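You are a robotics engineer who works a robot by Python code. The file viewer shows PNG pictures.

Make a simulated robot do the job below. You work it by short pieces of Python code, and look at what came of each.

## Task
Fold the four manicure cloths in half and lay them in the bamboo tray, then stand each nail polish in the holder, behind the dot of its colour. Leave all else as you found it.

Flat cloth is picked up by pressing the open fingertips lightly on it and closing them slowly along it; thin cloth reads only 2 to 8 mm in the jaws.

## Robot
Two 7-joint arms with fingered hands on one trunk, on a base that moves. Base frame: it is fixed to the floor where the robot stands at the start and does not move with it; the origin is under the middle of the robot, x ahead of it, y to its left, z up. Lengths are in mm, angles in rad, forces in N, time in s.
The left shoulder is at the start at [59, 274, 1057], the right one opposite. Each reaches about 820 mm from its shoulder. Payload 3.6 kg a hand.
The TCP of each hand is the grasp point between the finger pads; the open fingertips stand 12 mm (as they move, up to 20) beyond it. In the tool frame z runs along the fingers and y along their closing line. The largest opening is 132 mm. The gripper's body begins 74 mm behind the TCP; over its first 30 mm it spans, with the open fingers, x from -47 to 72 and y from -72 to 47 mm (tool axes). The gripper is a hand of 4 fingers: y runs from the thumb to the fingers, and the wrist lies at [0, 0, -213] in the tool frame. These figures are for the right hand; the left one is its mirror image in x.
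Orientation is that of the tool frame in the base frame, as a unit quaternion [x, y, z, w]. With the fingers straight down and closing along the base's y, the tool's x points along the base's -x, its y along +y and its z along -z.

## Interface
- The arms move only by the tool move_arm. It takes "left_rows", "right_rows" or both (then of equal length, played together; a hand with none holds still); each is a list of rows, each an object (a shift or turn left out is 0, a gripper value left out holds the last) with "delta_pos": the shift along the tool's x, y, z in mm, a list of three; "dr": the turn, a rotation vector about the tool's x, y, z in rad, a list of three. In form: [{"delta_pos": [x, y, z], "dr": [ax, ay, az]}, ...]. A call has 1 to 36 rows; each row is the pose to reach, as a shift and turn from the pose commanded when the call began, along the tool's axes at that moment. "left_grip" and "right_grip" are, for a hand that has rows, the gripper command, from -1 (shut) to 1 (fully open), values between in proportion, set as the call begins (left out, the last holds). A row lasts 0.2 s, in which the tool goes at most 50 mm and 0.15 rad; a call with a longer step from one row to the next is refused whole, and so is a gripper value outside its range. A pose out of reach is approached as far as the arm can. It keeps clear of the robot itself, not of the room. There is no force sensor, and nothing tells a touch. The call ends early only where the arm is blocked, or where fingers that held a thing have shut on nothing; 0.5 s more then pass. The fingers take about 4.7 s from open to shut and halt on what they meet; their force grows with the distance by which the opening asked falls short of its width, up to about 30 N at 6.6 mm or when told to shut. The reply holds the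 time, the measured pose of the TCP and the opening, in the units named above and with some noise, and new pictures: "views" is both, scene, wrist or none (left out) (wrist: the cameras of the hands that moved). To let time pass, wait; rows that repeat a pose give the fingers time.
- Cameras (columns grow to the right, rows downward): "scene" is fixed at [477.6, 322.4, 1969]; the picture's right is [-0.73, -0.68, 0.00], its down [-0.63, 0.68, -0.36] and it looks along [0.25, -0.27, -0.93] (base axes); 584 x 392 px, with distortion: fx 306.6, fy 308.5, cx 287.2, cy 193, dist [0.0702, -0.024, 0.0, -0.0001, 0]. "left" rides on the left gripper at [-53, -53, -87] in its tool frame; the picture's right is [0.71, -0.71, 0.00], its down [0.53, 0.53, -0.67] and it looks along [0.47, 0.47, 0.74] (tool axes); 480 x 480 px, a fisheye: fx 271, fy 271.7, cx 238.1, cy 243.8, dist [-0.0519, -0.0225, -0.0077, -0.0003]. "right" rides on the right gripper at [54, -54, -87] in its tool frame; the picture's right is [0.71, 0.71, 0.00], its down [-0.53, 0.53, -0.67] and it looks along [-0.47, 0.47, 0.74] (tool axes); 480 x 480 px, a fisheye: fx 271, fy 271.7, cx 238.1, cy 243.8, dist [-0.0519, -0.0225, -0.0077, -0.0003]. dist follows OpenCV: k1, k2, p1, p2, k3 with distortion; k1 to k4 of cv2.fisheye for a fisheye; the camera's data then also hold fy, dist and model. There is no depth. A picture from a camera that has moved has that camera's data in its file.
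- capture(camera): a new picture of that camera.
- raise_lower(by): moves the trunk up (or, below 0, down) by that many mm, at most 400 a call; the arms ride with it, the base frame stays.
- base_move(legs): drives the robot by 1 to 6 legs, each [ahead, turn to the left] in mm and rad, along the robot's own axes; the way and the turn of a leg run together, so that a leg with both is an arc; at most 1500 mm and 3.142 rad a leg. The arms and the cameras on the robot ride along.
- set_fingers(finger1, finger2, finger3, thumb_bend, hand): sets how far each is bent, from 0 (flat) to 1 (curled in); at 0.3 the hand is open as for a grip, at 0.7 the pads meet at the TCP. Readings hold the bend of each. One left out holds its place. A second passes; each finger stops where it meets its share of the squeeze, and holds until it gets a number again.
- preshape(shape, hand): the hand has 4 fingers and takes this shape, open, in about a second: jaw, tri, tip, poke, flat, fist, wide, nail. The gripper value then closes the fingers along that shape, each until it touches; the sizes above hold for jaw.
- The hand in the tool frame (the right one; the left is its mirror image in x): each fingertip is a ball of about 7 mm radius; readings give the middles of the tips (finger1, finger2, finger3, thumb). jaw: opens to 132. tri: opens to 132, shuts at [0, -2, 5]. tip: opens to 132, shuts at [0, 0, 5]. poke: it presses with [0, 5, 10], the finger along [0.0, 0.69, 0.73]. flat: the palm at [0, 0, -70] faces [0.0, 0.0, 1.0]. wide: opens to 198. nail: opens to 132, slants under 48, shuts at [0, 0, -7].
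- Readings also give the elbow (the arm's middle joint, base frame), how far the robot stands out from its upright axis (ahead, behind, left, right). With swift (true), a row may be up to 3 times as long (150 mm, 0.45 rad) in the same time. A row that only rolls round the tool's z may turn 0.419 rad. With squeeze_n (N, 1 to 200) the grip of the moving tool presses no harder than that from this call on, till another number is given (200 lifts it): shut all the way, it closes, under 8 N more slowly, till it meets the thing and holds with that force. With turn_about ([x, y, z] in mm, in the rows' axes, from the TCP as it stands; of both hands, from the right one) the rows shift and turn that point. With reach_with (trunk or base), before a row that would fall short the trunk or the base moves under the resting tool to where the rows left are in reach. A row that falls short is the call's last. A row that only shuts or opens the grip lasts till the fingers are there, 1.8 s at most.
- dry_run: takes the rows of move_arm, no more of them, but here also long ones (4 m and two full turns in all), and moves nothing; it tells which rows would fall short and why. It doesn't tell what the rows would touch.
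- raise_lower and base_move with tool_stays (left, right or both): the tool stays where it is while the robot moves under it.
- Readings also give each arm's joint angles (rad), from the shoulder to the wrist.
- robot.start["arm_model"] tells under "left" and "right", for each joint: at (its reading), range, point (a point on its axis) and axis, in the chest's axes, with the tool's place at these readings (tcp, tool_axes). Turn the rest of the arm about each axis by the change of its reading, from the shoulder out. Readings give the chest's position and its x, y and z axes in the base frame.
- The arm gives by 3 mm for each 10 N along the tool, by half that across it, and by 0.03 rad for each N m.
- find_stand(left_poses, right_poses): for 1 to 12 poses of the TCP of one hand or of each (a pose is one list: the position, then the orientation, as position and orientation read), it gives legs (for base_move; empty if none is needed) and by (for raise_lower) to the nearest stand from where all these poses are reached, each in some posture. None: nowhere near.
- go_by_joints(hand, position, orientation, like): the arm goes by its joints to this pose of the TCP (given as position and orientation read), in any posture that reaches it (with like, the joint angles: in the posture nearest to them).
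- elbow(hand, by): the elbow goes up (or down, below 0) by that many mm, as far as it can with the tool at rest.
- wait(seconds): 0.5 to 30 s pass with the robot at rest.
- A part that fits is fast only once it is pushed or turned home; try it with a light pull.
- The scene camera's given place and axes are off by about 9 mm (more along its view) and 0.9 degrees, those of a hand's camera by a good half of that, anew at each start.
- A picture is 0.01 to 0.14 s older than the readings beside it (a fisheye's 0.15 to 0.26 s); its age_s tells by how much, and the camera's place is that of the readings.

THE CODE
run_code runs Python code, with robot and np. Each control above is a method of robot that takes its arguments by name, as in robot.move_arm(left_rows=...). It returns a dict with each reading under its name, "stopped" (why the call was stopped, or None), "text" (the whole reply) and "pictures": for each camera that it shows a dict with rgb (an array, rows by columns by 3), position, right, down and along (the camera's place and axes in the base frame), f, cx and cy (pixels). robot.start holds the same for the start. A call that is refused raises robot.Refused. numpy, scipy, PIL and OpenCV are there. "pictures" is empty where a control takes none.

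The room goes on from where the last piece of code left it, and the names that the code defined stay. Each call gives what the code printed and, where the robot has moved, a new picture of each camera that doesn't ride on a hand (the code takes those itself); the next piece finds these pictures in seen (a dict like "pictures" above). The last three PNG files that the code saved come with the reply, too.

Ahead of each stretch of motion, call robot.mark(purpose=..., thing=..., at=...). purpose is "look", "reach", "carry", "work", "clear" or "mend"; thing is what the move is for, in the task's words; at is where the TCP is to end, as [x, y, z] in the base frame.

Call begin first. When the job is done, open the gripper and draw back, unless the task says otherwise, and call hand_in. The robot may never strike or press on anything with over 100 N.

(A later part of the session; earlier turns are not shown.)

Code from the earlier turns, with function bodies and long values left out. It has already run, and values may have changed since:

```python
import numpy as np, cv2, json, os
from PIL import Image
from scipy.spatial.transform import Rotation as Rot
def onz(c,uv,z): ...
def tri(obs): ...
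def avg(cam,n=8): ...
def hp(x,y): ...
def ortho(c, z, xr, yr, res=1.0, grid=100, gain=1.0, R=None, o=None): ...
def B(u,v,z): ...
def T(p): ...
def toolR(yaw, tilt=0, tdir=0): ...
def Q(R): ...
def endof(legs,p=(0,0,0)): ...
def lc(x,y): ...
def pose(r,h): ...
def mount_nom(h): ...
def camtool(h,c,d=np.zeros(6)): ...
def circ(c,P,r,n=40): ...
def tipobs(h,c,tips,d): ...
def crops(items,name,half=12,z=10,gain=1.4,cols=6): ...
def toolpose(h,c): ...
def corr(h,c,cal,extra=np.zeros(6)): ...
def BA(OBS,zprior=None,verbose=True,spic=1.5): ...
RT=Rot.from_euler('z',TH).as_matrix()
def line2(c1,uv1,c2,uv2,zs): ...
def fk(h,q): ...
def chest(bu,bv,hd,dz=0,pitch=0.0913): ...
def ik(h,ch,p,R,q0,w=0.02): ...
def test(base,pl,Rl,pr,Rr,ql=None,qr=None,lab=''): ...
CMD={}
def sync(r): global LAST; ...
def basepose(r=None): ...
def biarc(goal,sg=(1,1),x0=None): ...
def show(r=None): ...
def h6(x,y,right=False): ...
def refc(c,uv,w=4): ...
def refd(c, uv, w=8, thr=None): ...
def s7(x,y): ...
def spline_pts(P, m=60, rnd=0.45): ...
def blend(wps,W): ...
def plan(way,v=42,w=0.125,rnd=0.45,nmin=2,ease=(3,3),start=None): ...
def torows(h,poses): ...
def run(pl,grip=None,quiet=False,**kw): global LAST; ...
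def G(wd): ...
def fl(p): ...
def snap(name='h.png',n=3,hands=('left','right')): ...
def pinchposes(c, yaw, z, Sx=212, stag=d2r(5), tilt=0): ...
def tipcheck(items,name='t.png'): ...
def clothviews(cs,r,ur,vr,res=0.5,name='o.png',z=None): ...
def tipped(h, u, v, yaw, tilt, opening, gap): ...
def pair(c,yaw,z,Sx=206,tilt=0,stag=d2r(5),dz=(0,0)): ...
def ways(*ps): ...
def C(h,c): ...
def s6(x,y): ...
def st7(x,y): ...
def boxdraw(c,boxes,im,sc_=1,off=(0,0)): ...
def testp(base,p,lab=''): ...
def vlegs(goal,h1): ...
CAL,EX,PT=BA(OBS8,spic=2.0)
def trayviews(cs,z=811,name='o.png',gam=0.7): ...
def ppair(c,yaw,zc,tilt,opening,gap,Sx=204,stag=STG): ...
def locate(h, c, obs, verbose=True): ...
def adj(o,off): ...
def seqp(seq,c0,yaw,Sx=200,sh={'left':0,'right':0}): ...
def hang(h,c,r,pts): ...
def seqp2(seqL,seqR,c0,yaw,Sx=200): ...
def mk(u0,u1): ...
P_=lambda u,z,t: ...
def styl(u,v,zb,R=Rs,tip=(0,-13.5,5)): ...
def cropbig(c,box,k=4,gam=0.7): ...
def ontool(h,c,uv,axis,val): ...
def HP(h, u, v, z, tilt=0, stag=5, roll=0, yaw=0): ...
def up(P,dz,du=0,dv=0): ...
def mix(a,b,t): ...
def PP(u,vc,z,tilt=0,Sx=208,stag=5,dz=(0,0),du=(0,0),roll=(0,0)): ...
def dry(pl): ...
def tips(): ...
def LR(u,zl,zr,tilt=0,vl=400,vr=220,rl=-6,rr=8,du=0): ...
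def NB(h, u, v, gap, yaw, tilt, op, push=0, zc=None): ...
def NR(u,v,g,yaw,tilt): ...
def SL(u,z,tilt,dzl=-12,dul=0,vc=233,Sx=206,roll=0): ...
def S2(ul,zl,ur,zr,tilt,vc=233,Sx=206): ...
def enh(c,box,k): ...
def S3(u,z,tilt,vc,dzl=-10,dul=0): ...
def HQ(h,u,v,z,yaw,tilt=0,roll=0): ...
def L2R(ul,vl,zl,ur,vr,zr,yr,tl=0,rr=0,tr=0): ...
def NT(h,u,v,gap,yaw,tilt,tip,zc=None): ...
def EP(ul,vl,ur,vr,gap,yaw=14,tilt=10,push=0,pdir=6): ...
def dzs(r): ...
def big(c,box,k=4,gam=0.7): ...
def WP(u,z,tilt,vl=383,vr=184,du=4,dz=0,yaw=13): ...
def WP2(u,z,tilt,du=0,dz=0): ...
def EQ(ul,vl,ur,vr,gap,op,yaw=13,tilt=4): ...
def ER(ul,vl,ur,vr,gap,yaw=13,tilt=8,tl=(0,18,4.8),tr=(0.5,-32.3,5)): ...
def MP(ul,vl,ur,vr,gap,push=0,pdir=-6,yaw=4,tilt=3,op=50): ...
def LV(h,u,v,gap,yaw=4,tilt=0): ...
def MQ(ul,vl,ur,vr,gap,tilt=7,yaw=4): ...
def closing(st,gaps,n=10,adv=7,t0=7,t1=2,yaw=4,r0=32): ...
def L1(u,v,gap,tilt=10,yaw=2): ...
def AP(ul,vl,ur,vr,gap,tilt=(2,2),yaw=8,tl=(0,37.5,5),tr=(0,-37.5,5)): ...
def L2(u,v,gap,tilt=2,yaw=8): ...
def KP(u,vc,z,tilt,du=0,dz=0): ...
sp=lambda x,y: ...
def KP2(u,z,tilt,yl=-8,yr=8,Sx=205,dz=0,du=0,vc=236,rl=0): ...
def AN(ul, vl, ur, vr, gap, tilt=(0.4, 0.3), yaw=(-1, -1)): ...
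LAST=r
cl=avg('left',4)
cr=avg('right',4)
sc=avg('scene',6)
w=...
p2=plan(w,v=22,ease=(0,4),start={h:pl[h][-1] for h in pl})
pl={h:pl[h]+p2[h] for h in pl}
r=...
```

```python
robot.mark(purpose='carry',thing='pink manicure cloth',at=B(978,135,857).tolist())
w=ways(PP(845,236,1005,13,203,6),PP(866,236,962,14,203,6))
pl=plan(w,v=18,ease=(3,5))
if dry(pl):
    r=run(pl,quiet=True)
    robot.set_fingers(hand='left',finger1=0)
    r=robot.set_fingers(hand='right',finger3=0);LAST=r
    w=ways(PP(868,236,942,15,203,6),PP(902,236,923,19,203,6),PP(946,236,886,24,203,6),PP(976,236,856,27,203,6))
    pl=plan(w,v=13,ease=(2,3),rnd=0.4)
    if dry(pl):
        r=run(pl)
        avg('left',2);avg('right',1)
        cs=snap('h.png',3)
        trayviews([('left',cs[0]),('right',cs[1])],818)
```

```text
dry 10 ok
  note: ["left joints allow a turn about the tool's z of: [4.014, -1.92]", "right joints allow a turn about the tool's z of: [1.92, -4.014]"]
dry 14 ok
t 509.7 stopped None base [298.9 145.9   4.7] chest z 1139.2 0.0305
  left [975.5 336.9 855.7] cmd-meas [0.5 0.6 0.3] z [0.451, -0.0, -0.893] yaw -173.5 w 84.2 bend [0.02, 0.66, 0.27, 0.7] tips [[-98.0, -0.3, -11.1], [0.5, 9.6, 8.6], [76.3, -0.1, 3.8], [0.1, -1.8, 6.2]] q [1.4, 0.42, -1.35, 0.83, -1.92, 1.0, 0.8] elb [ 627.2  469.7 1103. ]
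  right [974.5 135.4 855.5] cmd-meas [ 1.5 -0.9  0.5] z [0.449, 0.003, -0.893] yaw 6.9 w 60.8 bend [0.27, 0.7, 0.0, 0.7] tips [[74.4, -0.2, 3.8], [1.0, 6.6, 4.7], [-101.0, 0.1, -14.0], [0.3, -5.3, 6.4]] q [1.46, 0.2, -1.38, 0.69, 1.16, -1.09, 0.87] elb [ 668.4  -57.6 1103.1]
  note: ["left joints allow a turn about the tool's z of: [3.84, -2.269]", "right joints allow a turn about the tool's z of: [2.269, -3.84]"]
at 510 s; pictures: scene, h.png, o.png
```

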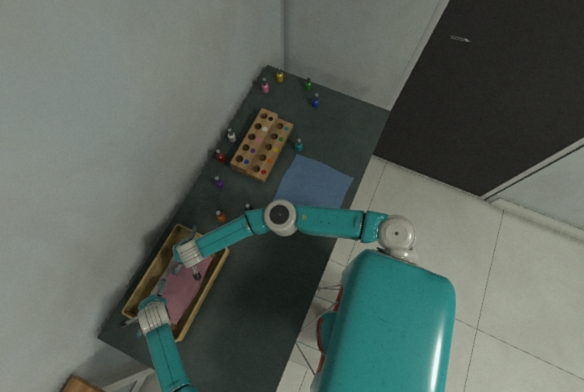

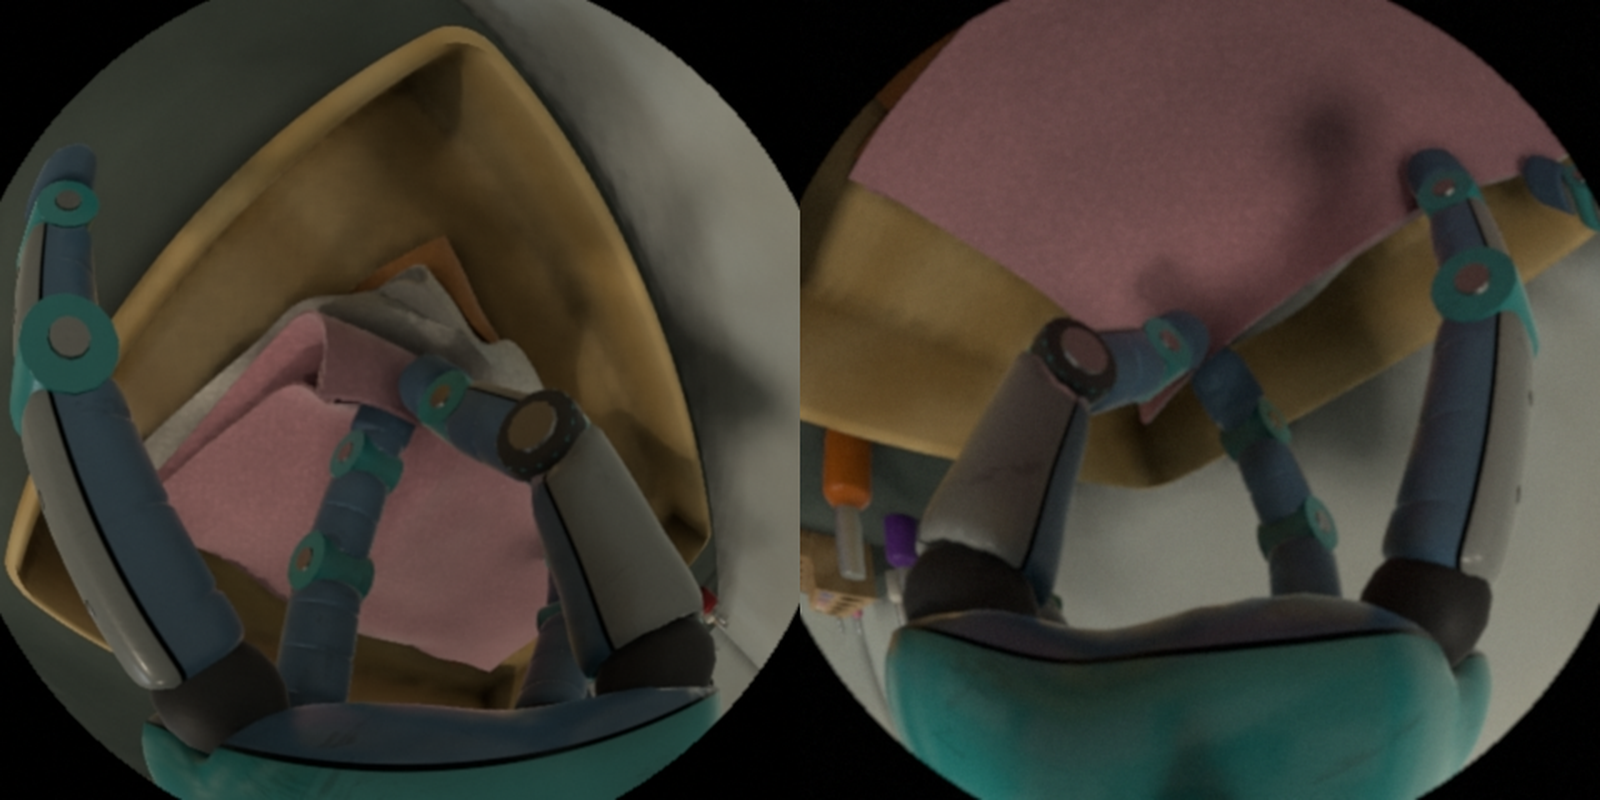

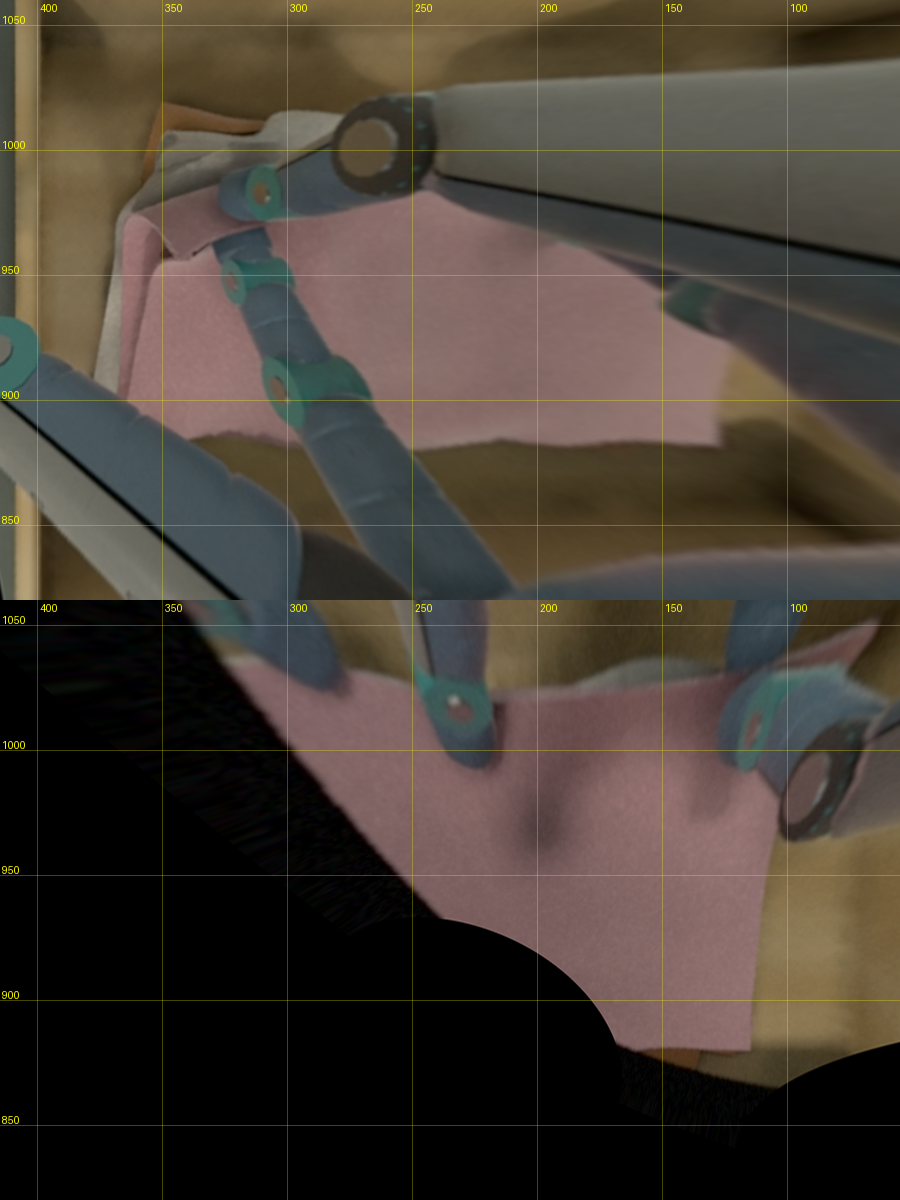

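```python
robot.mark(purpose='clear',thing='pink manicure cloth',at=B(900,134,962).tolist())
w=ways(PP(986,236,851,28,203,6),PP(1004,236,850,32,203,6))
pl=plan(w,v=4.2,w=0.02,ease=(0,0))
if dry(pl):
    r=run(pl,grip=G(22),quiet=True);print(r['left_gripper_width'],r['right_gripper_width'])
    w=ways(PP(1006,236,888,33,204,6),PP(895,236,965,19,208,7))
    pl=plan(w,v=24,ease=(3,3))
    dry(pl)
    r=run(pl,grip=G(80),squeeze_n=200)
    avg('left',2);avg('right',1)
    cs=snap('h.png',3)
    trayviews([('left',cs[0]),('right',cs[1])],820)
    sc=avg('scene',4)
    Image.fromarray(big(sc,(110,200,260,360),6)).save('s.png')
```

```text
dry 7 ok
  note: ["left joints allow a turn about the tool's z of: [3.665, -2.269]", "right joints allow a turn about the tool's z of: [2.269, -3.84]"]
21.8 22.1
dry 10 ok
t 514.1 stopped None base [298.9 145.9   4.7] chest z 1140.4 0.03
  left [894.5 339.2 964.9] cmd-meas [0.5 0.8 0.1] z [0.326, -0.002, -0.945] yaw -172.7 w 80.0 bend [0.06, 0.46, 0.05, 0.46] tips [[-96.4, -0.2, -9.3], [0.4, 45.7, 4.9], [96.2, 0.3, -9.0], [-0.1, -47.3, 6.2]] q [1.52, 0.7, -1.29, 1.33, -1.78, 1.34, 1.0] elb [ 612.4  537.  1171.9]
  right [894.5 133.  965.7] cmd-meas [ 0.5 -1.  -0.7] z [0.321, -0.001, -0.947] yaw 7.5 w 79.0 bend [0.06, 0.46, 0.05, 0.46] tips [[96.0, 0.0, -9.5], [0.1, 45.9, 5.8], [-96.1, 0.0, -8.9], [-0.4, -46.0, 5.1]] q [1.61, 0.46, -1.32, 1.21, 1.34, -1.41, 1.05] elb [ 681.5 -118.  1175. ]
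  note: ["left joints allow a turn about the tool's z of: [4.014, -2.094]", "right joints allow a turn about the tool's z of: [1.92, -4.014]"]
at 514 s; pictures: scene, h.png, o.png, s.png
```

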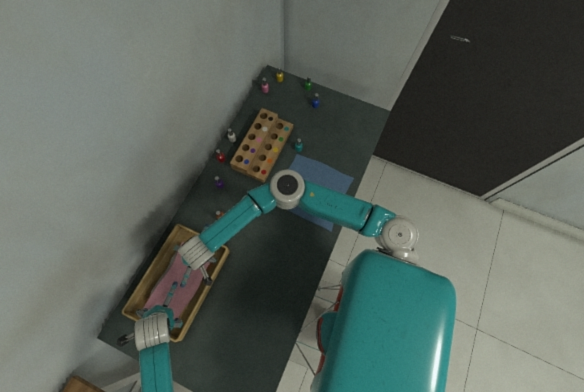

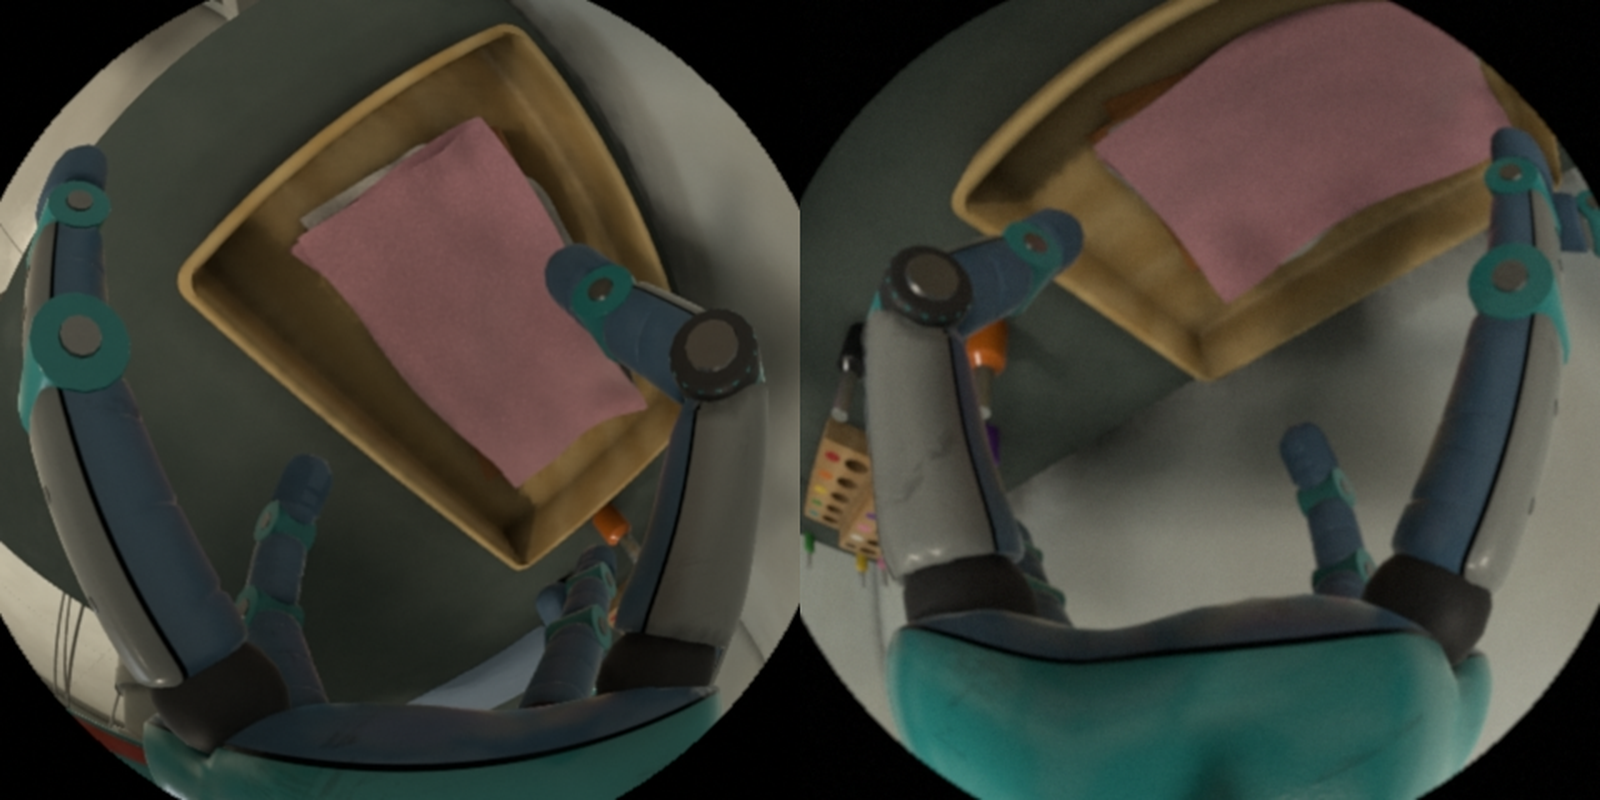

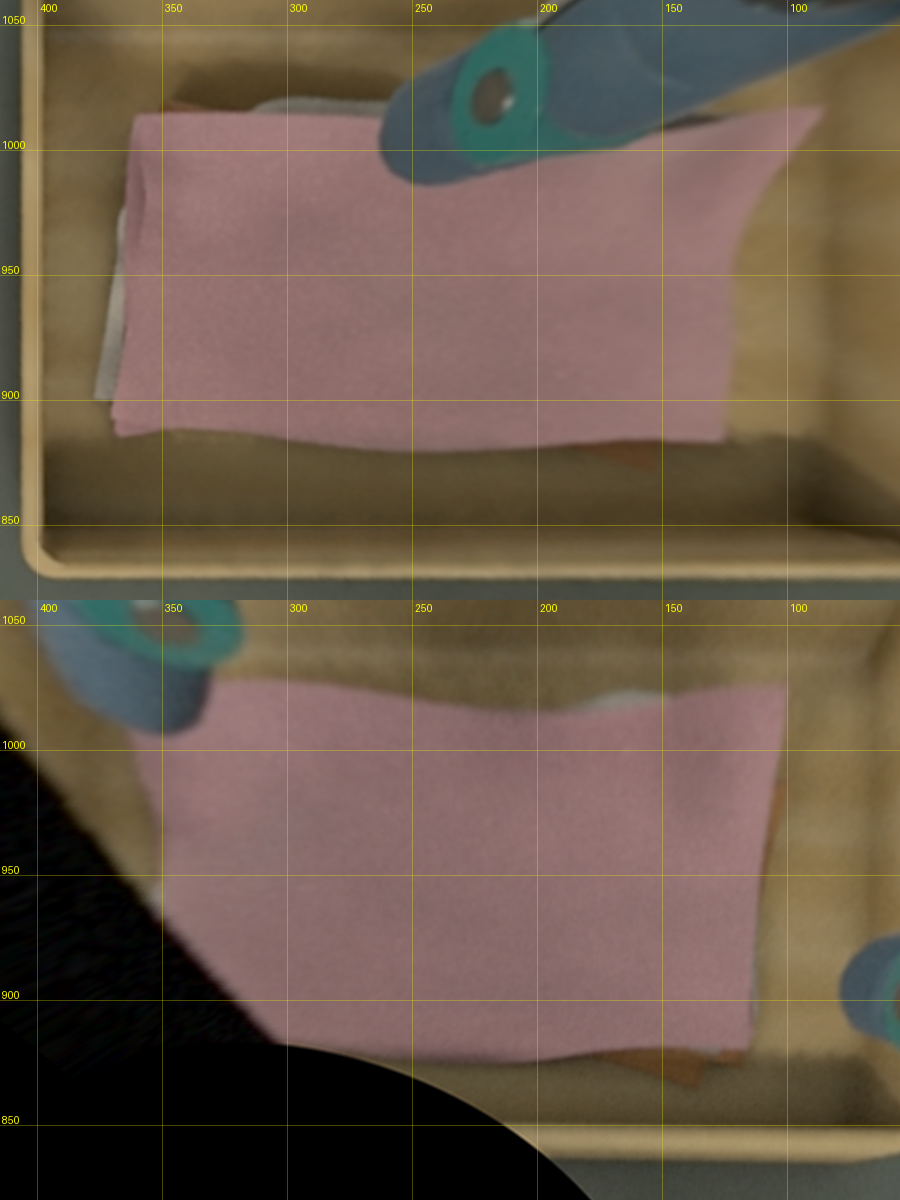

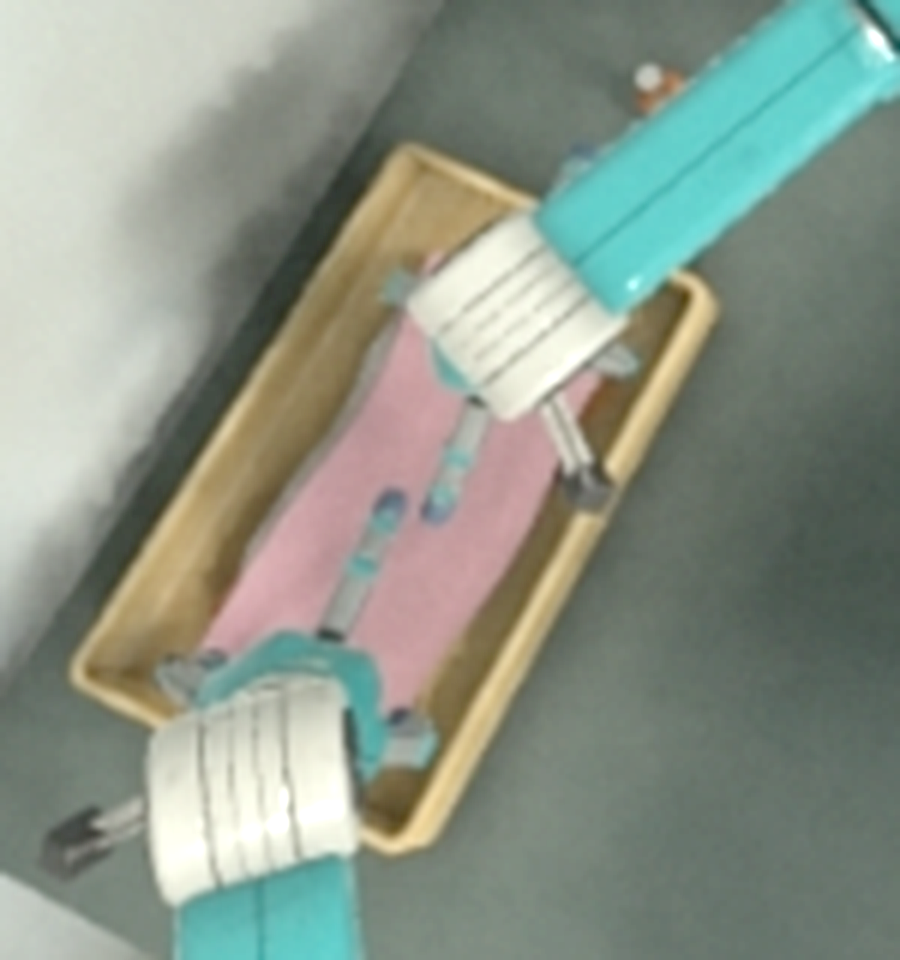

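```python
robot.mark(purpose='reach',thing='blue manicure cloth',at=B(655,-393,815).tolist())
r=robot.base_move(legs=[[0,-0.65]]);sync(r);show(r)
print([l for l in r['text'].split('\n') if not l.startswith(('left_','right_'))])
sc=avg('scene',8)
ortho(C('scene',sc),CAL['z'],(470,830),(-480,-120),0.45,50,2.0,RT,np.zeros(3)).save('s.png')
```

```text
t 516.5 stopped None base [309.2 172.2 -33.1] chest z 1140.4 0.0314
  left [906.4 -40.2 964.6] cmd-meas [0. 0. 0.] z [0.257, -0.202, -0.945] yaw 149.4 w 80.0 bend [0.06, 0.46, 0.05, 0.46] tips [[-96.4, -0.2, -9.3], [0.4, 45.7, 4.9], [96.2, 0.3, -9.0], [-0.1, -47.3, 6.2]] q [1.52, 0.69, -1.29, 1.33, -1.78, 1.34, 1.01] elb [ 805.1  289.8 1172. ]
  right [ 779.5 -203.6  965.2] cmd-meas [0. 0. 0.] z [0.252, -0.197, -0.948] yaw -30.3 w 79.0 bend [0.06, 0.46, 0.05, 0.46] tips [[96.0, 0.0, -9.5], [0.1, 45.9, 5.8], [-96.1, 0.0, -8.9], [-0.4, -46.0, 5.1]] q [1.61, 0.46, -1.32, 1.21, 1.33, -1.41, 1.05] elb [ 457.  -269.8 1175.1]
['time_s: 516.5', 'trunk travel left (down, up): [-418.0, 258.0]', 'robot x, y, heading: [245.1, 255.3, -0.28]', 'stands out: [660.0, 260.0, 430.0, 360.0]', 'chest position: [258.4, 253.1, 1140.4]', 'chest axes: [[0.9606, -0.2759, -0.0327], [0.2761, 0.9611, 0.0002], [0.0314, -0.0092, 0.9995]]']
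at 517 s; pictures: scene, s.png
```

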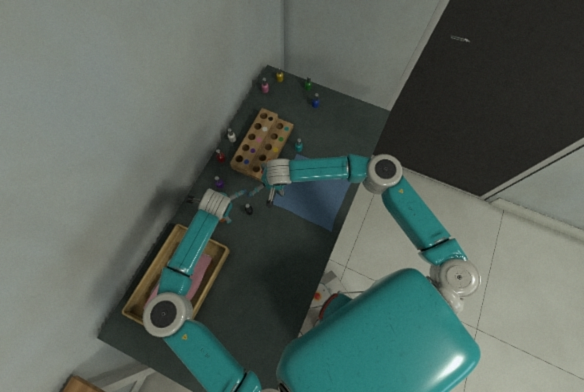

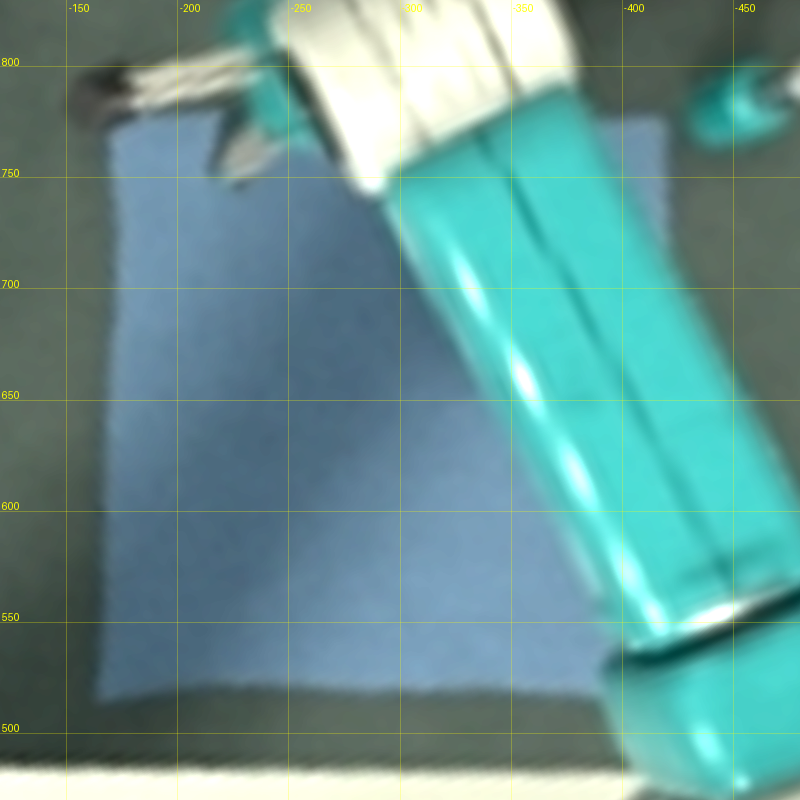

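```python
w=ways({'left':HQ('left',790,-85,958,-20,12),'right':HQ('right',730,-300,958,-20,12)},{'left':HQ('left',650,-168,915,-4,4),'right':HQ('right',668,-396,915,-4,4)},AN(617,-193,670,-394,(16,16)))
pl=plan(w,v=34,ease=(3,4))
dry({h:pl[h]+[AN(617,-193,670,-394,(-3,-3))[h]] for h in pl})
if dry(pl):
    r=run(pl,quiet=True)
    robot.set_fingers(hand='left',finger2=0.68)
    r=robot.set_fingers(hand='right',finger2=0.68);LAST=r;show(r);print(dzs(r))
    avg('left',2);avg('right',1)
    cs=snap('h.png',3)
    clothviews([('left',cs[0]),('right',cs[1])],LAST,(490,810),(-460,-130),0.45,'o.png')
```

```text
dry 15 ["left hand would fall short: row 11, 12, 13, 14, 15 (row 11: the arm would meet the robot's body; short by 11.0 mm and 0.017 rad; the last pose is in reach with the trunk moved by -350.0 mm; with reach_with the robot looks for a place from which the rows are in reach)"]
dry 14 ["left hand would fall short: row 11, 12, 13, 14 (row 11: the arm would meet the robot's body; short by 11.0 mm and 0.017 rad; the last pose is in reach with the trunk moved by -350.0 mm; with reach_with the robot looks for a place from which the rows are in reach)"]
at 517 s; pictures: scene
```

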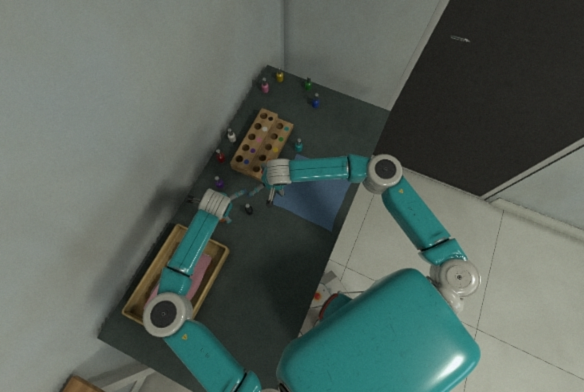

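```python
cs=snap('h.png',3)
pl_=AN(617,-193,670,-394,(-3,-3))
def PQ(p): return p[0].tolist()+Rot.from_matrix(p[1]).as_quat().tolist()
r_=robot.find_stand(left_poses=[PQ(pl_['left'])],right_poses=[PQ(pl_['right'])]);print(r_['text'])
```

```text
legs: [[0.0, -0.785], [106.1, 0.0], [0.0, 0.785]]
by: -100.0
at 517 s; pictures: scene, h.png
```

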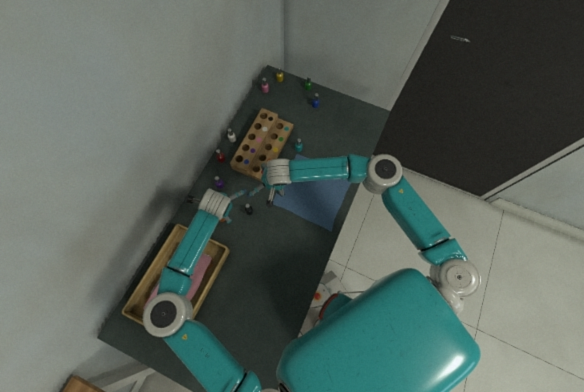

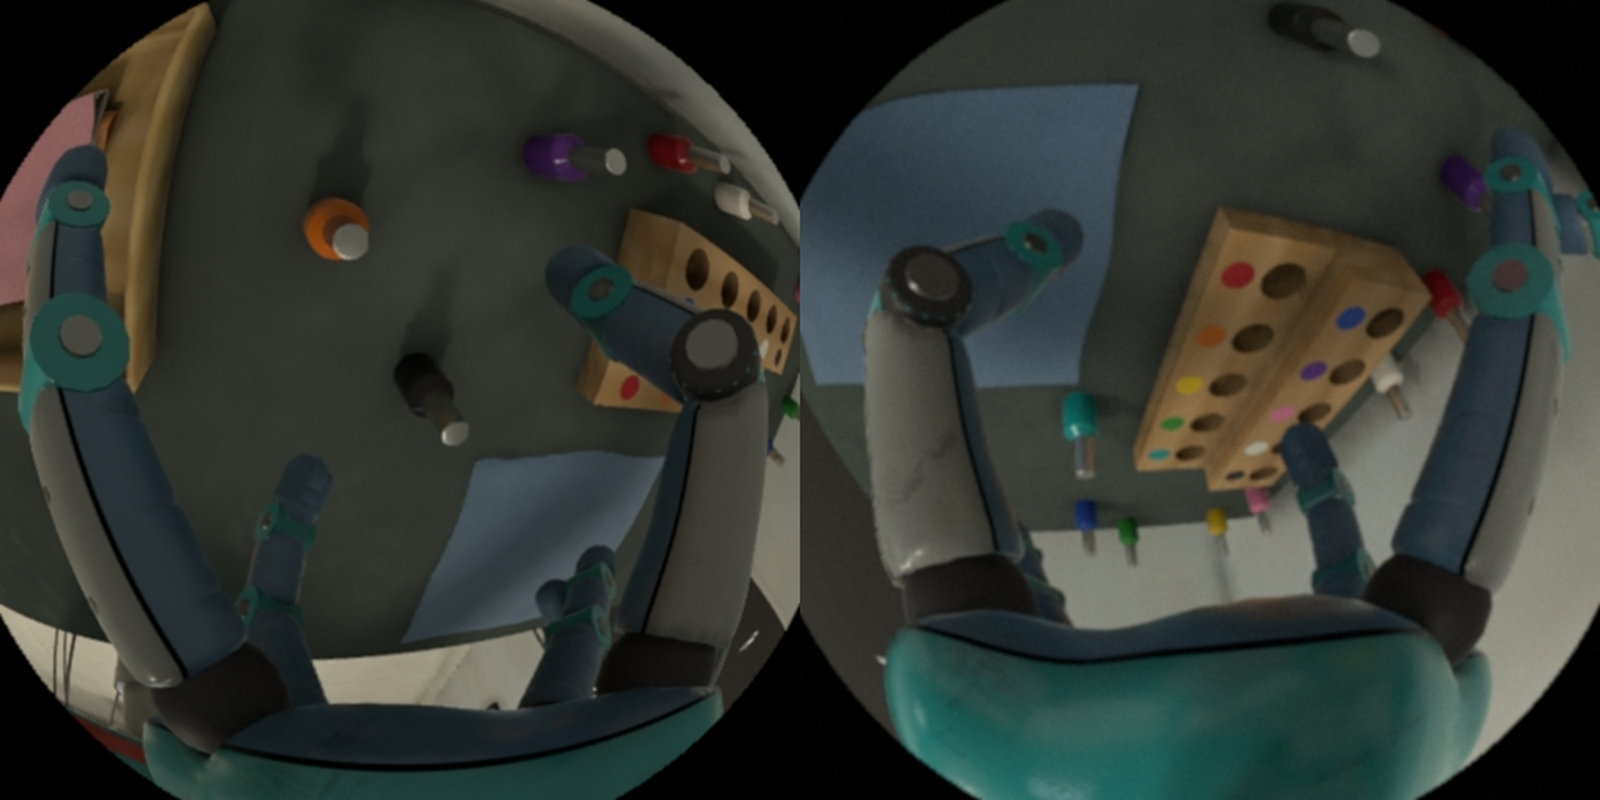

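```python
HV1=cs
r=robot.base_move(legs=[[0,-0.125]]);sync(r);show(r)
print([l for l in r['text'].split('\n') if not l.startswith(('left_','right_'))])
avg('left',2);avg('right',1)
HV2=snap('h2.png',4)
w=ways({'left':HQ('left',770,-135,958,-22,12),'right':HQ('right',700,-345,958,-22,12)},{'left':HQ('left',650,-168,915,-4,4),'right':HQ('right',668,-396,915,-4,4)},AN(617,-193,670,-394,(16,16)))
pl=plan(w,v=34,ease=(3,4))
ok=dry({h:pl[h]+[AN(617,-193,670,-394,(-3,-3))[h]] for h in pl})
if ok:
    r=run(pl,quiet=True)
    robot.set_fingers(hand='left',finger2=0.68)
    r=robot.set_fingers(hand='right',finger2=0.68);LAST=r;show(r);print(dzs(r))
    avg('left',2);avg('right',1)
    cs=snap('h.png',3)
    clothviews([('left',cs[0]),('right',cs[1])],LAST,(490,810),(-460,-130),0.45,'o.png')
```

```text
t 517.8 stopped None base [320.4 181.  -40.3] chest z 1140.3 0.0303
  left [ 879.9 -105.7  964.7] cmd-meas [0. 0. 0.] z [0.23, -0.232, -0.945] yaw 142.3 w 80.0 bend [0.06, 0.46, 0.05, 0.46] tips [[-96.4, -0.2, -9.3], [0.4, 45.7, 4.9], [96.2, 0.3, -9.0], [-0.1, -47.3, 6.2]] q [1.52, 0.69, -1.29, 1.33, -1.78, 1.34, 1.0] elb [ 820.6  233.7 1171.8]
  right [ 733.9 -252.9  965.6] cmd-meas [0. 0. 0.] z [0.227, -0.226, -0.947] yaw -37.4 w 79.0 bend [0.06, 0.46, 0.05, 0.46] tips [[96.0, 0.0, -9.5], [0.1, 45.9, 5.8], [-96.1, 0.0, -8.9], [-0.4, -46.0, 5.1]] q [1.61, 0.46, -1.32, 1.21, 1.33, -1.41, 1.05] elb [ 405.  -279.1 1174.8]
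['time_s: 517.8', 'trunk travel left (down, up): [-418.0, 258.0]', 'robot x, y, heading: [253.2, 267.0, -0.405]', 'stands out: [660.0, 260.0, 430.0, 360.0]', 'chest position: [260.1, 258.5, 1140.3]', 'chest axes: [[0.9194, -0.392, -0.0329], [0.3923, 0.9199, 0.0], [0.0303, -0.0129, 0.9995]]']
dry 14 ok
  note: ["left joints allow a turn about the tool's z of: [4.712, -1.222]", "right joints allow a turn about the tool's z of: [3.316, -2.618]"]
t 523.9 stopped None base [320.4 181.1 -40.3] chest z 1140.3 0.0297
  left [ 626.3 -193.2  832.8] cmd-meas [ 0.7  0.  -0.4] z [0.01, -0.0, -1.0] yaw -181.0 w 92.8 bend [0.06, 0.68, 0.05, 0.46] tips [[-96.4, -0.2, -9.3], [-0.1, 10.1, 4.8], [96.2, 0.3, -9.0], [-0.1, -47.3, 6.2]] q [1.49, -0.01, -1.36, 0.88, -1.71, 1.42, 1.85] elb [ 678.8   87.8 1096. ]
  right [ 660.  -393.2  828.8] cmd-meas [-0.  -0.6 -0.2] z [0.01, -0.0, -1.0] yaw -1.0 w 92.8 bend [0.05, 0.64, 0.05, 0.46] tips [[96.0, 0.0, -9.5], [-0.3, 14.7, 7.4], [-96.1, 0.0, -8.9], [-0.5, -46.7, 6.2]] q [1.36, 0.4, -1.25, 0.55, 1.48, -1.39, -0.29] elb [ 395.3 -280.4 1095. ]
{'left': 0.43, 'right': 0.15}
at 524 s; pictures: scene, h2.png, h.png, o.png
```

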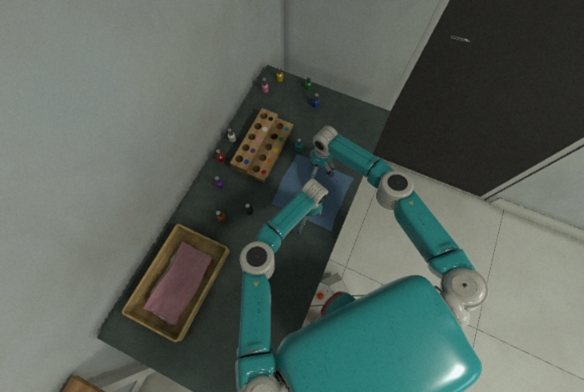

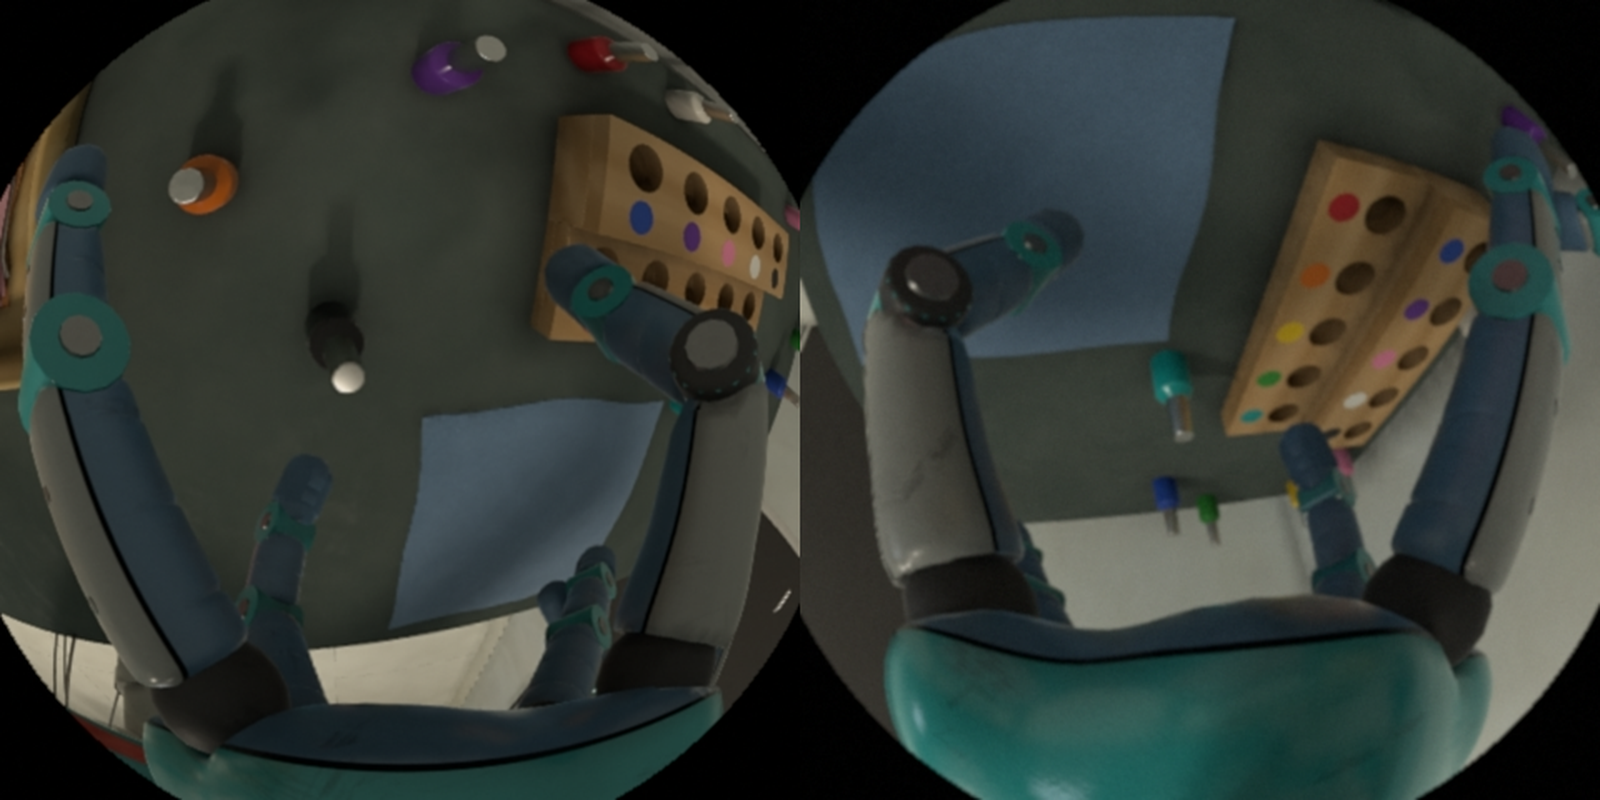

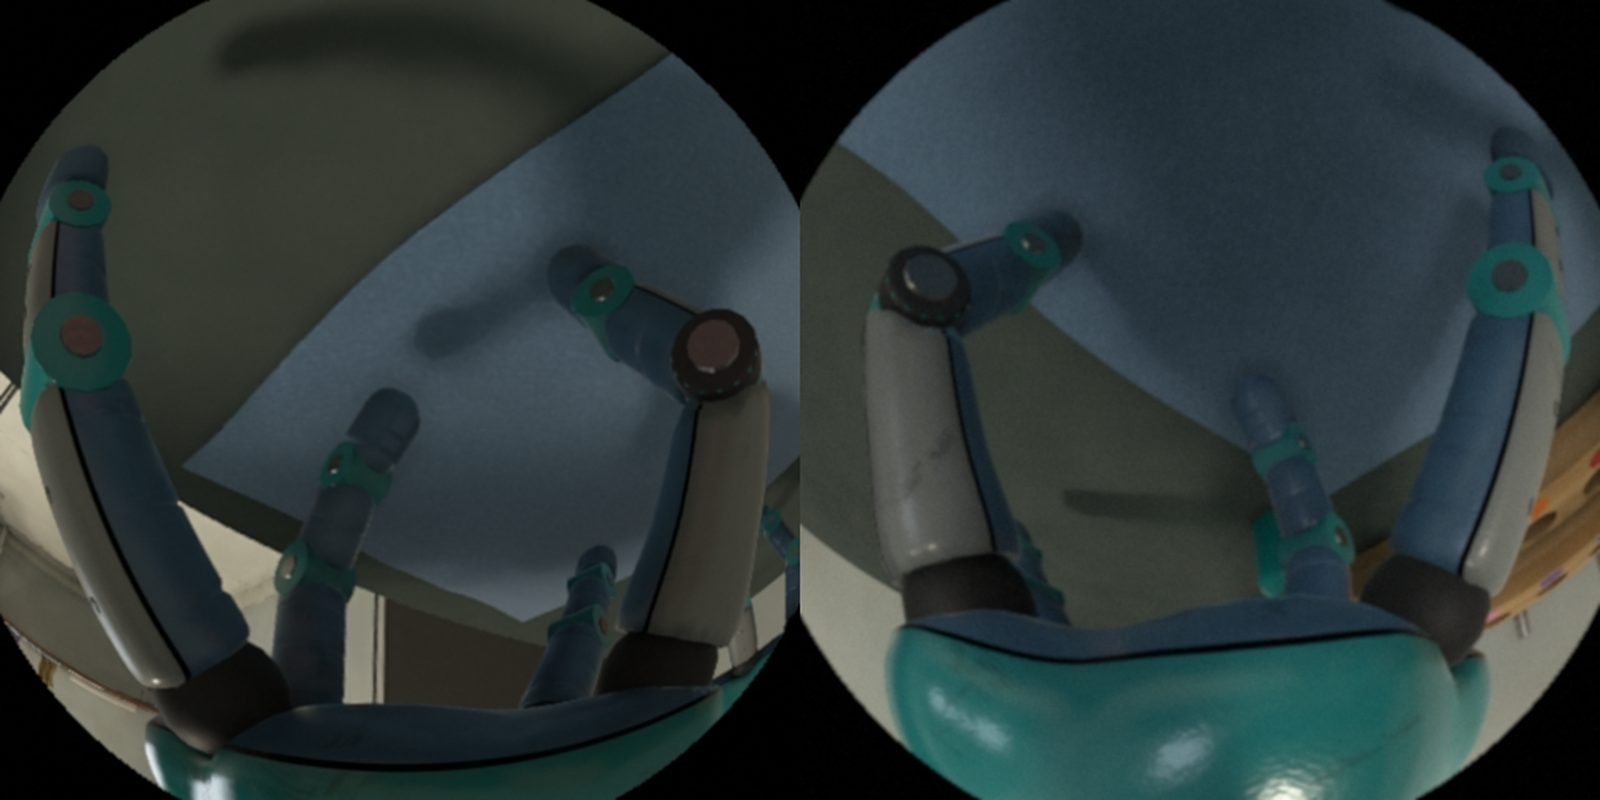

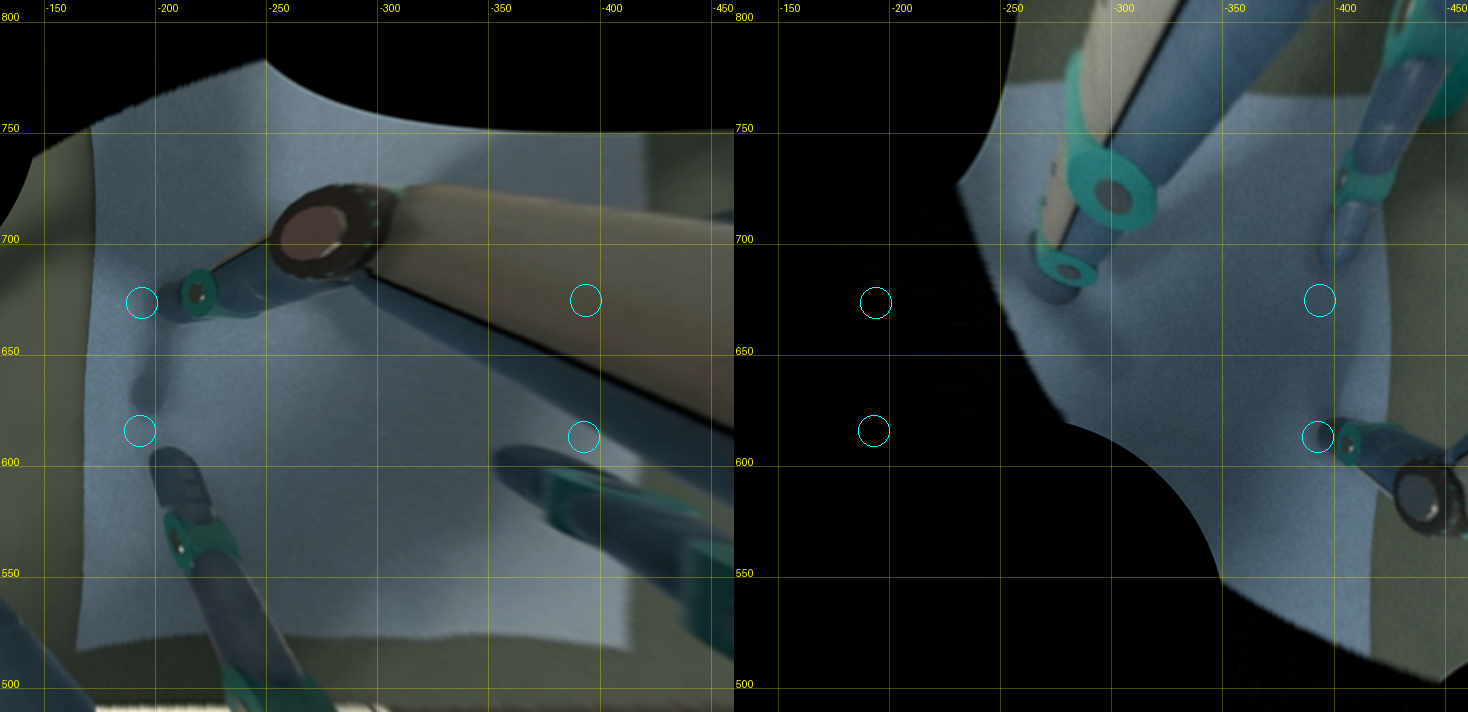

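```python
BL=(619,-193,660,-397)
r=run(plan(ways(AN(*BL,(7,7)),AN(*BL,(-1.5,-0.5))),v=6,ease=(1,3)));print(dzs(r))
```

```text
t 525.9 stopped None base [320.4 181.1 -40.3] chest z 1140.4 0.0296
  left [ 628.4 -192.9  815.7] cmd-meas [ 0.5 -0.2 -0.8] z [0.01, -0.0, -1.0] yaw -181.0 w 92.8 bend [0.06, 0.68, 0.05, 0.46] tips [[-96.4, -0.2, -9.3], [-0.1, 10.1, 4.8], [96.2, 0.3, -9.0], [-0.1, -47.3, 6.2]] q [1.46, -0.03, -1.37, 0.83, -1.72, 1.39, 1.83] elb [ 674.3   87.  1087. ]
  right [ 650.2 -396.5  812.8] cmd-meas [-0.3 -0.3 -0.7] z [0.01, -0.0, -1.0] yaw -1.0 w 92.5 bend [0.05, 0.68, 0.05, 0.46] tips [[96.0, 0.0, -9.5], [-0.1, 9.7, 5.0], [-96.1, 0.0, -8.9], [0.0, -45.6, 4.8]] q [1.35, 0.44, -1.32, 0.6, 1.52, -1.35, -0.27] elb [ 386.5 -288.  1090.2]
  note: ["left joints allow a turn about the tool's z of: [4.712, -1.222]", "right joints allow a turn about the tool's z of: [3.316, -2.618]"]
{'left': 0.83, 'right': 0.65}
at 526 s; pictures: scene
```

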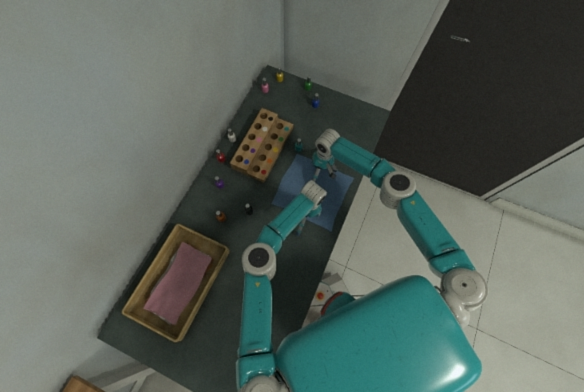

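```python
p=AN(*BL,(-2.5,-1.5))
r=run({h:[p[h]] for h in p},quiet=True);print(dzs(r),r['left_position'][2],r['right_position'][2],r['left_fingertips'],r['right_fingertips'])
```

```text
note: ["left joints allow a turn about the tool's z of: [4.712, -1.222]", "right joints allow a turn about the tool's z of: [3.316, -2.618]"]
{'left': 1.43, 'right': 1.55} 815.3 812.7 [[-96.4, -0.2, -9.3], [-0.1, 10.1, 4.8], [96.2, 0.3, -9.0], [-0.1, -47.3, 6.2]] [[96.0, 0.0, -9.5], [-0.1, 9.7, 5.0], [-96.1, 0.0, -8.9], [0.0, -45.6, 4.8]]
at 526 s; pictures: scene
```

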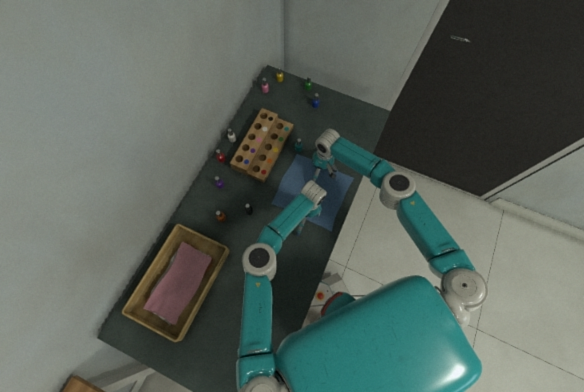

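```python
robot.set_fingers(hand='left',thumb_bend=0.71)
r=robot.set_fingers(hand='right',thumb_bend=0.71)
r=robot.wait(seconds=0.7);LAST=r;show(r)
avg('left',2);avg('right',1)
cl=avg('left',4);cr=avg('right',4)
Image.fromarray(np.hstack([big(cl,(120,120,360,360),3),big(cr,(130,100,370,340),3)])).save('c.png')
clothviews([('left',cl),('right',cr)],LAST,(490,810),(-460,-130),0.45,'o.png')
sc=avg('scene',6)
ortho(C('scene',sc),CAL['z'],(470,830),(-480,-120),0.5,50,2.0,RT,np.zeros(3)).save('s.png')
```

```text
t 529.7 stopped None base [320.4 181.1 -40.3] chest z 1140.5 0.0289
  left [ 628.4 -192.4  815. ] cmd-meas [ 0.6 -0.8 -1.1] z [0.01, -0.0, -1.0] yaw -181.0 w 81.9 bend [0.06, 0.69, 0.05, 0.71] tips [[-96.4, -0.2, -9.3], [0.2, 9.0, 5.2], [96.2, 0.3, -9.0], [-0.1, -5.1, 4.1]] q [1.46, -0.03, -1.37, 0.83, -1.72, 1.39, 1.83] elb [ 674.3   87.2 1087.1]
  right [ 648.4 -397.1  813. ] cmd-meas [ 1.6  0.2 -1.9] z [0.004, -0.002, -1.0] yaw -1.0 w 82.6 bend [0.05, 0.68, 0.05, 0.7] tips [[96.0, 0.0, -9.5], [-0.1, 9.7, 5.0], [-96.1, 0.0, -8.9], [0.2, -7.8, 6.2]] q [1.35, 0.43, -1.32, 0.59, 1.52, -1.35, -0.28] elb [ 386.9 -287.1 1089.9]
at 530 s; pictures: scene, c.png, o.png, s.png
```

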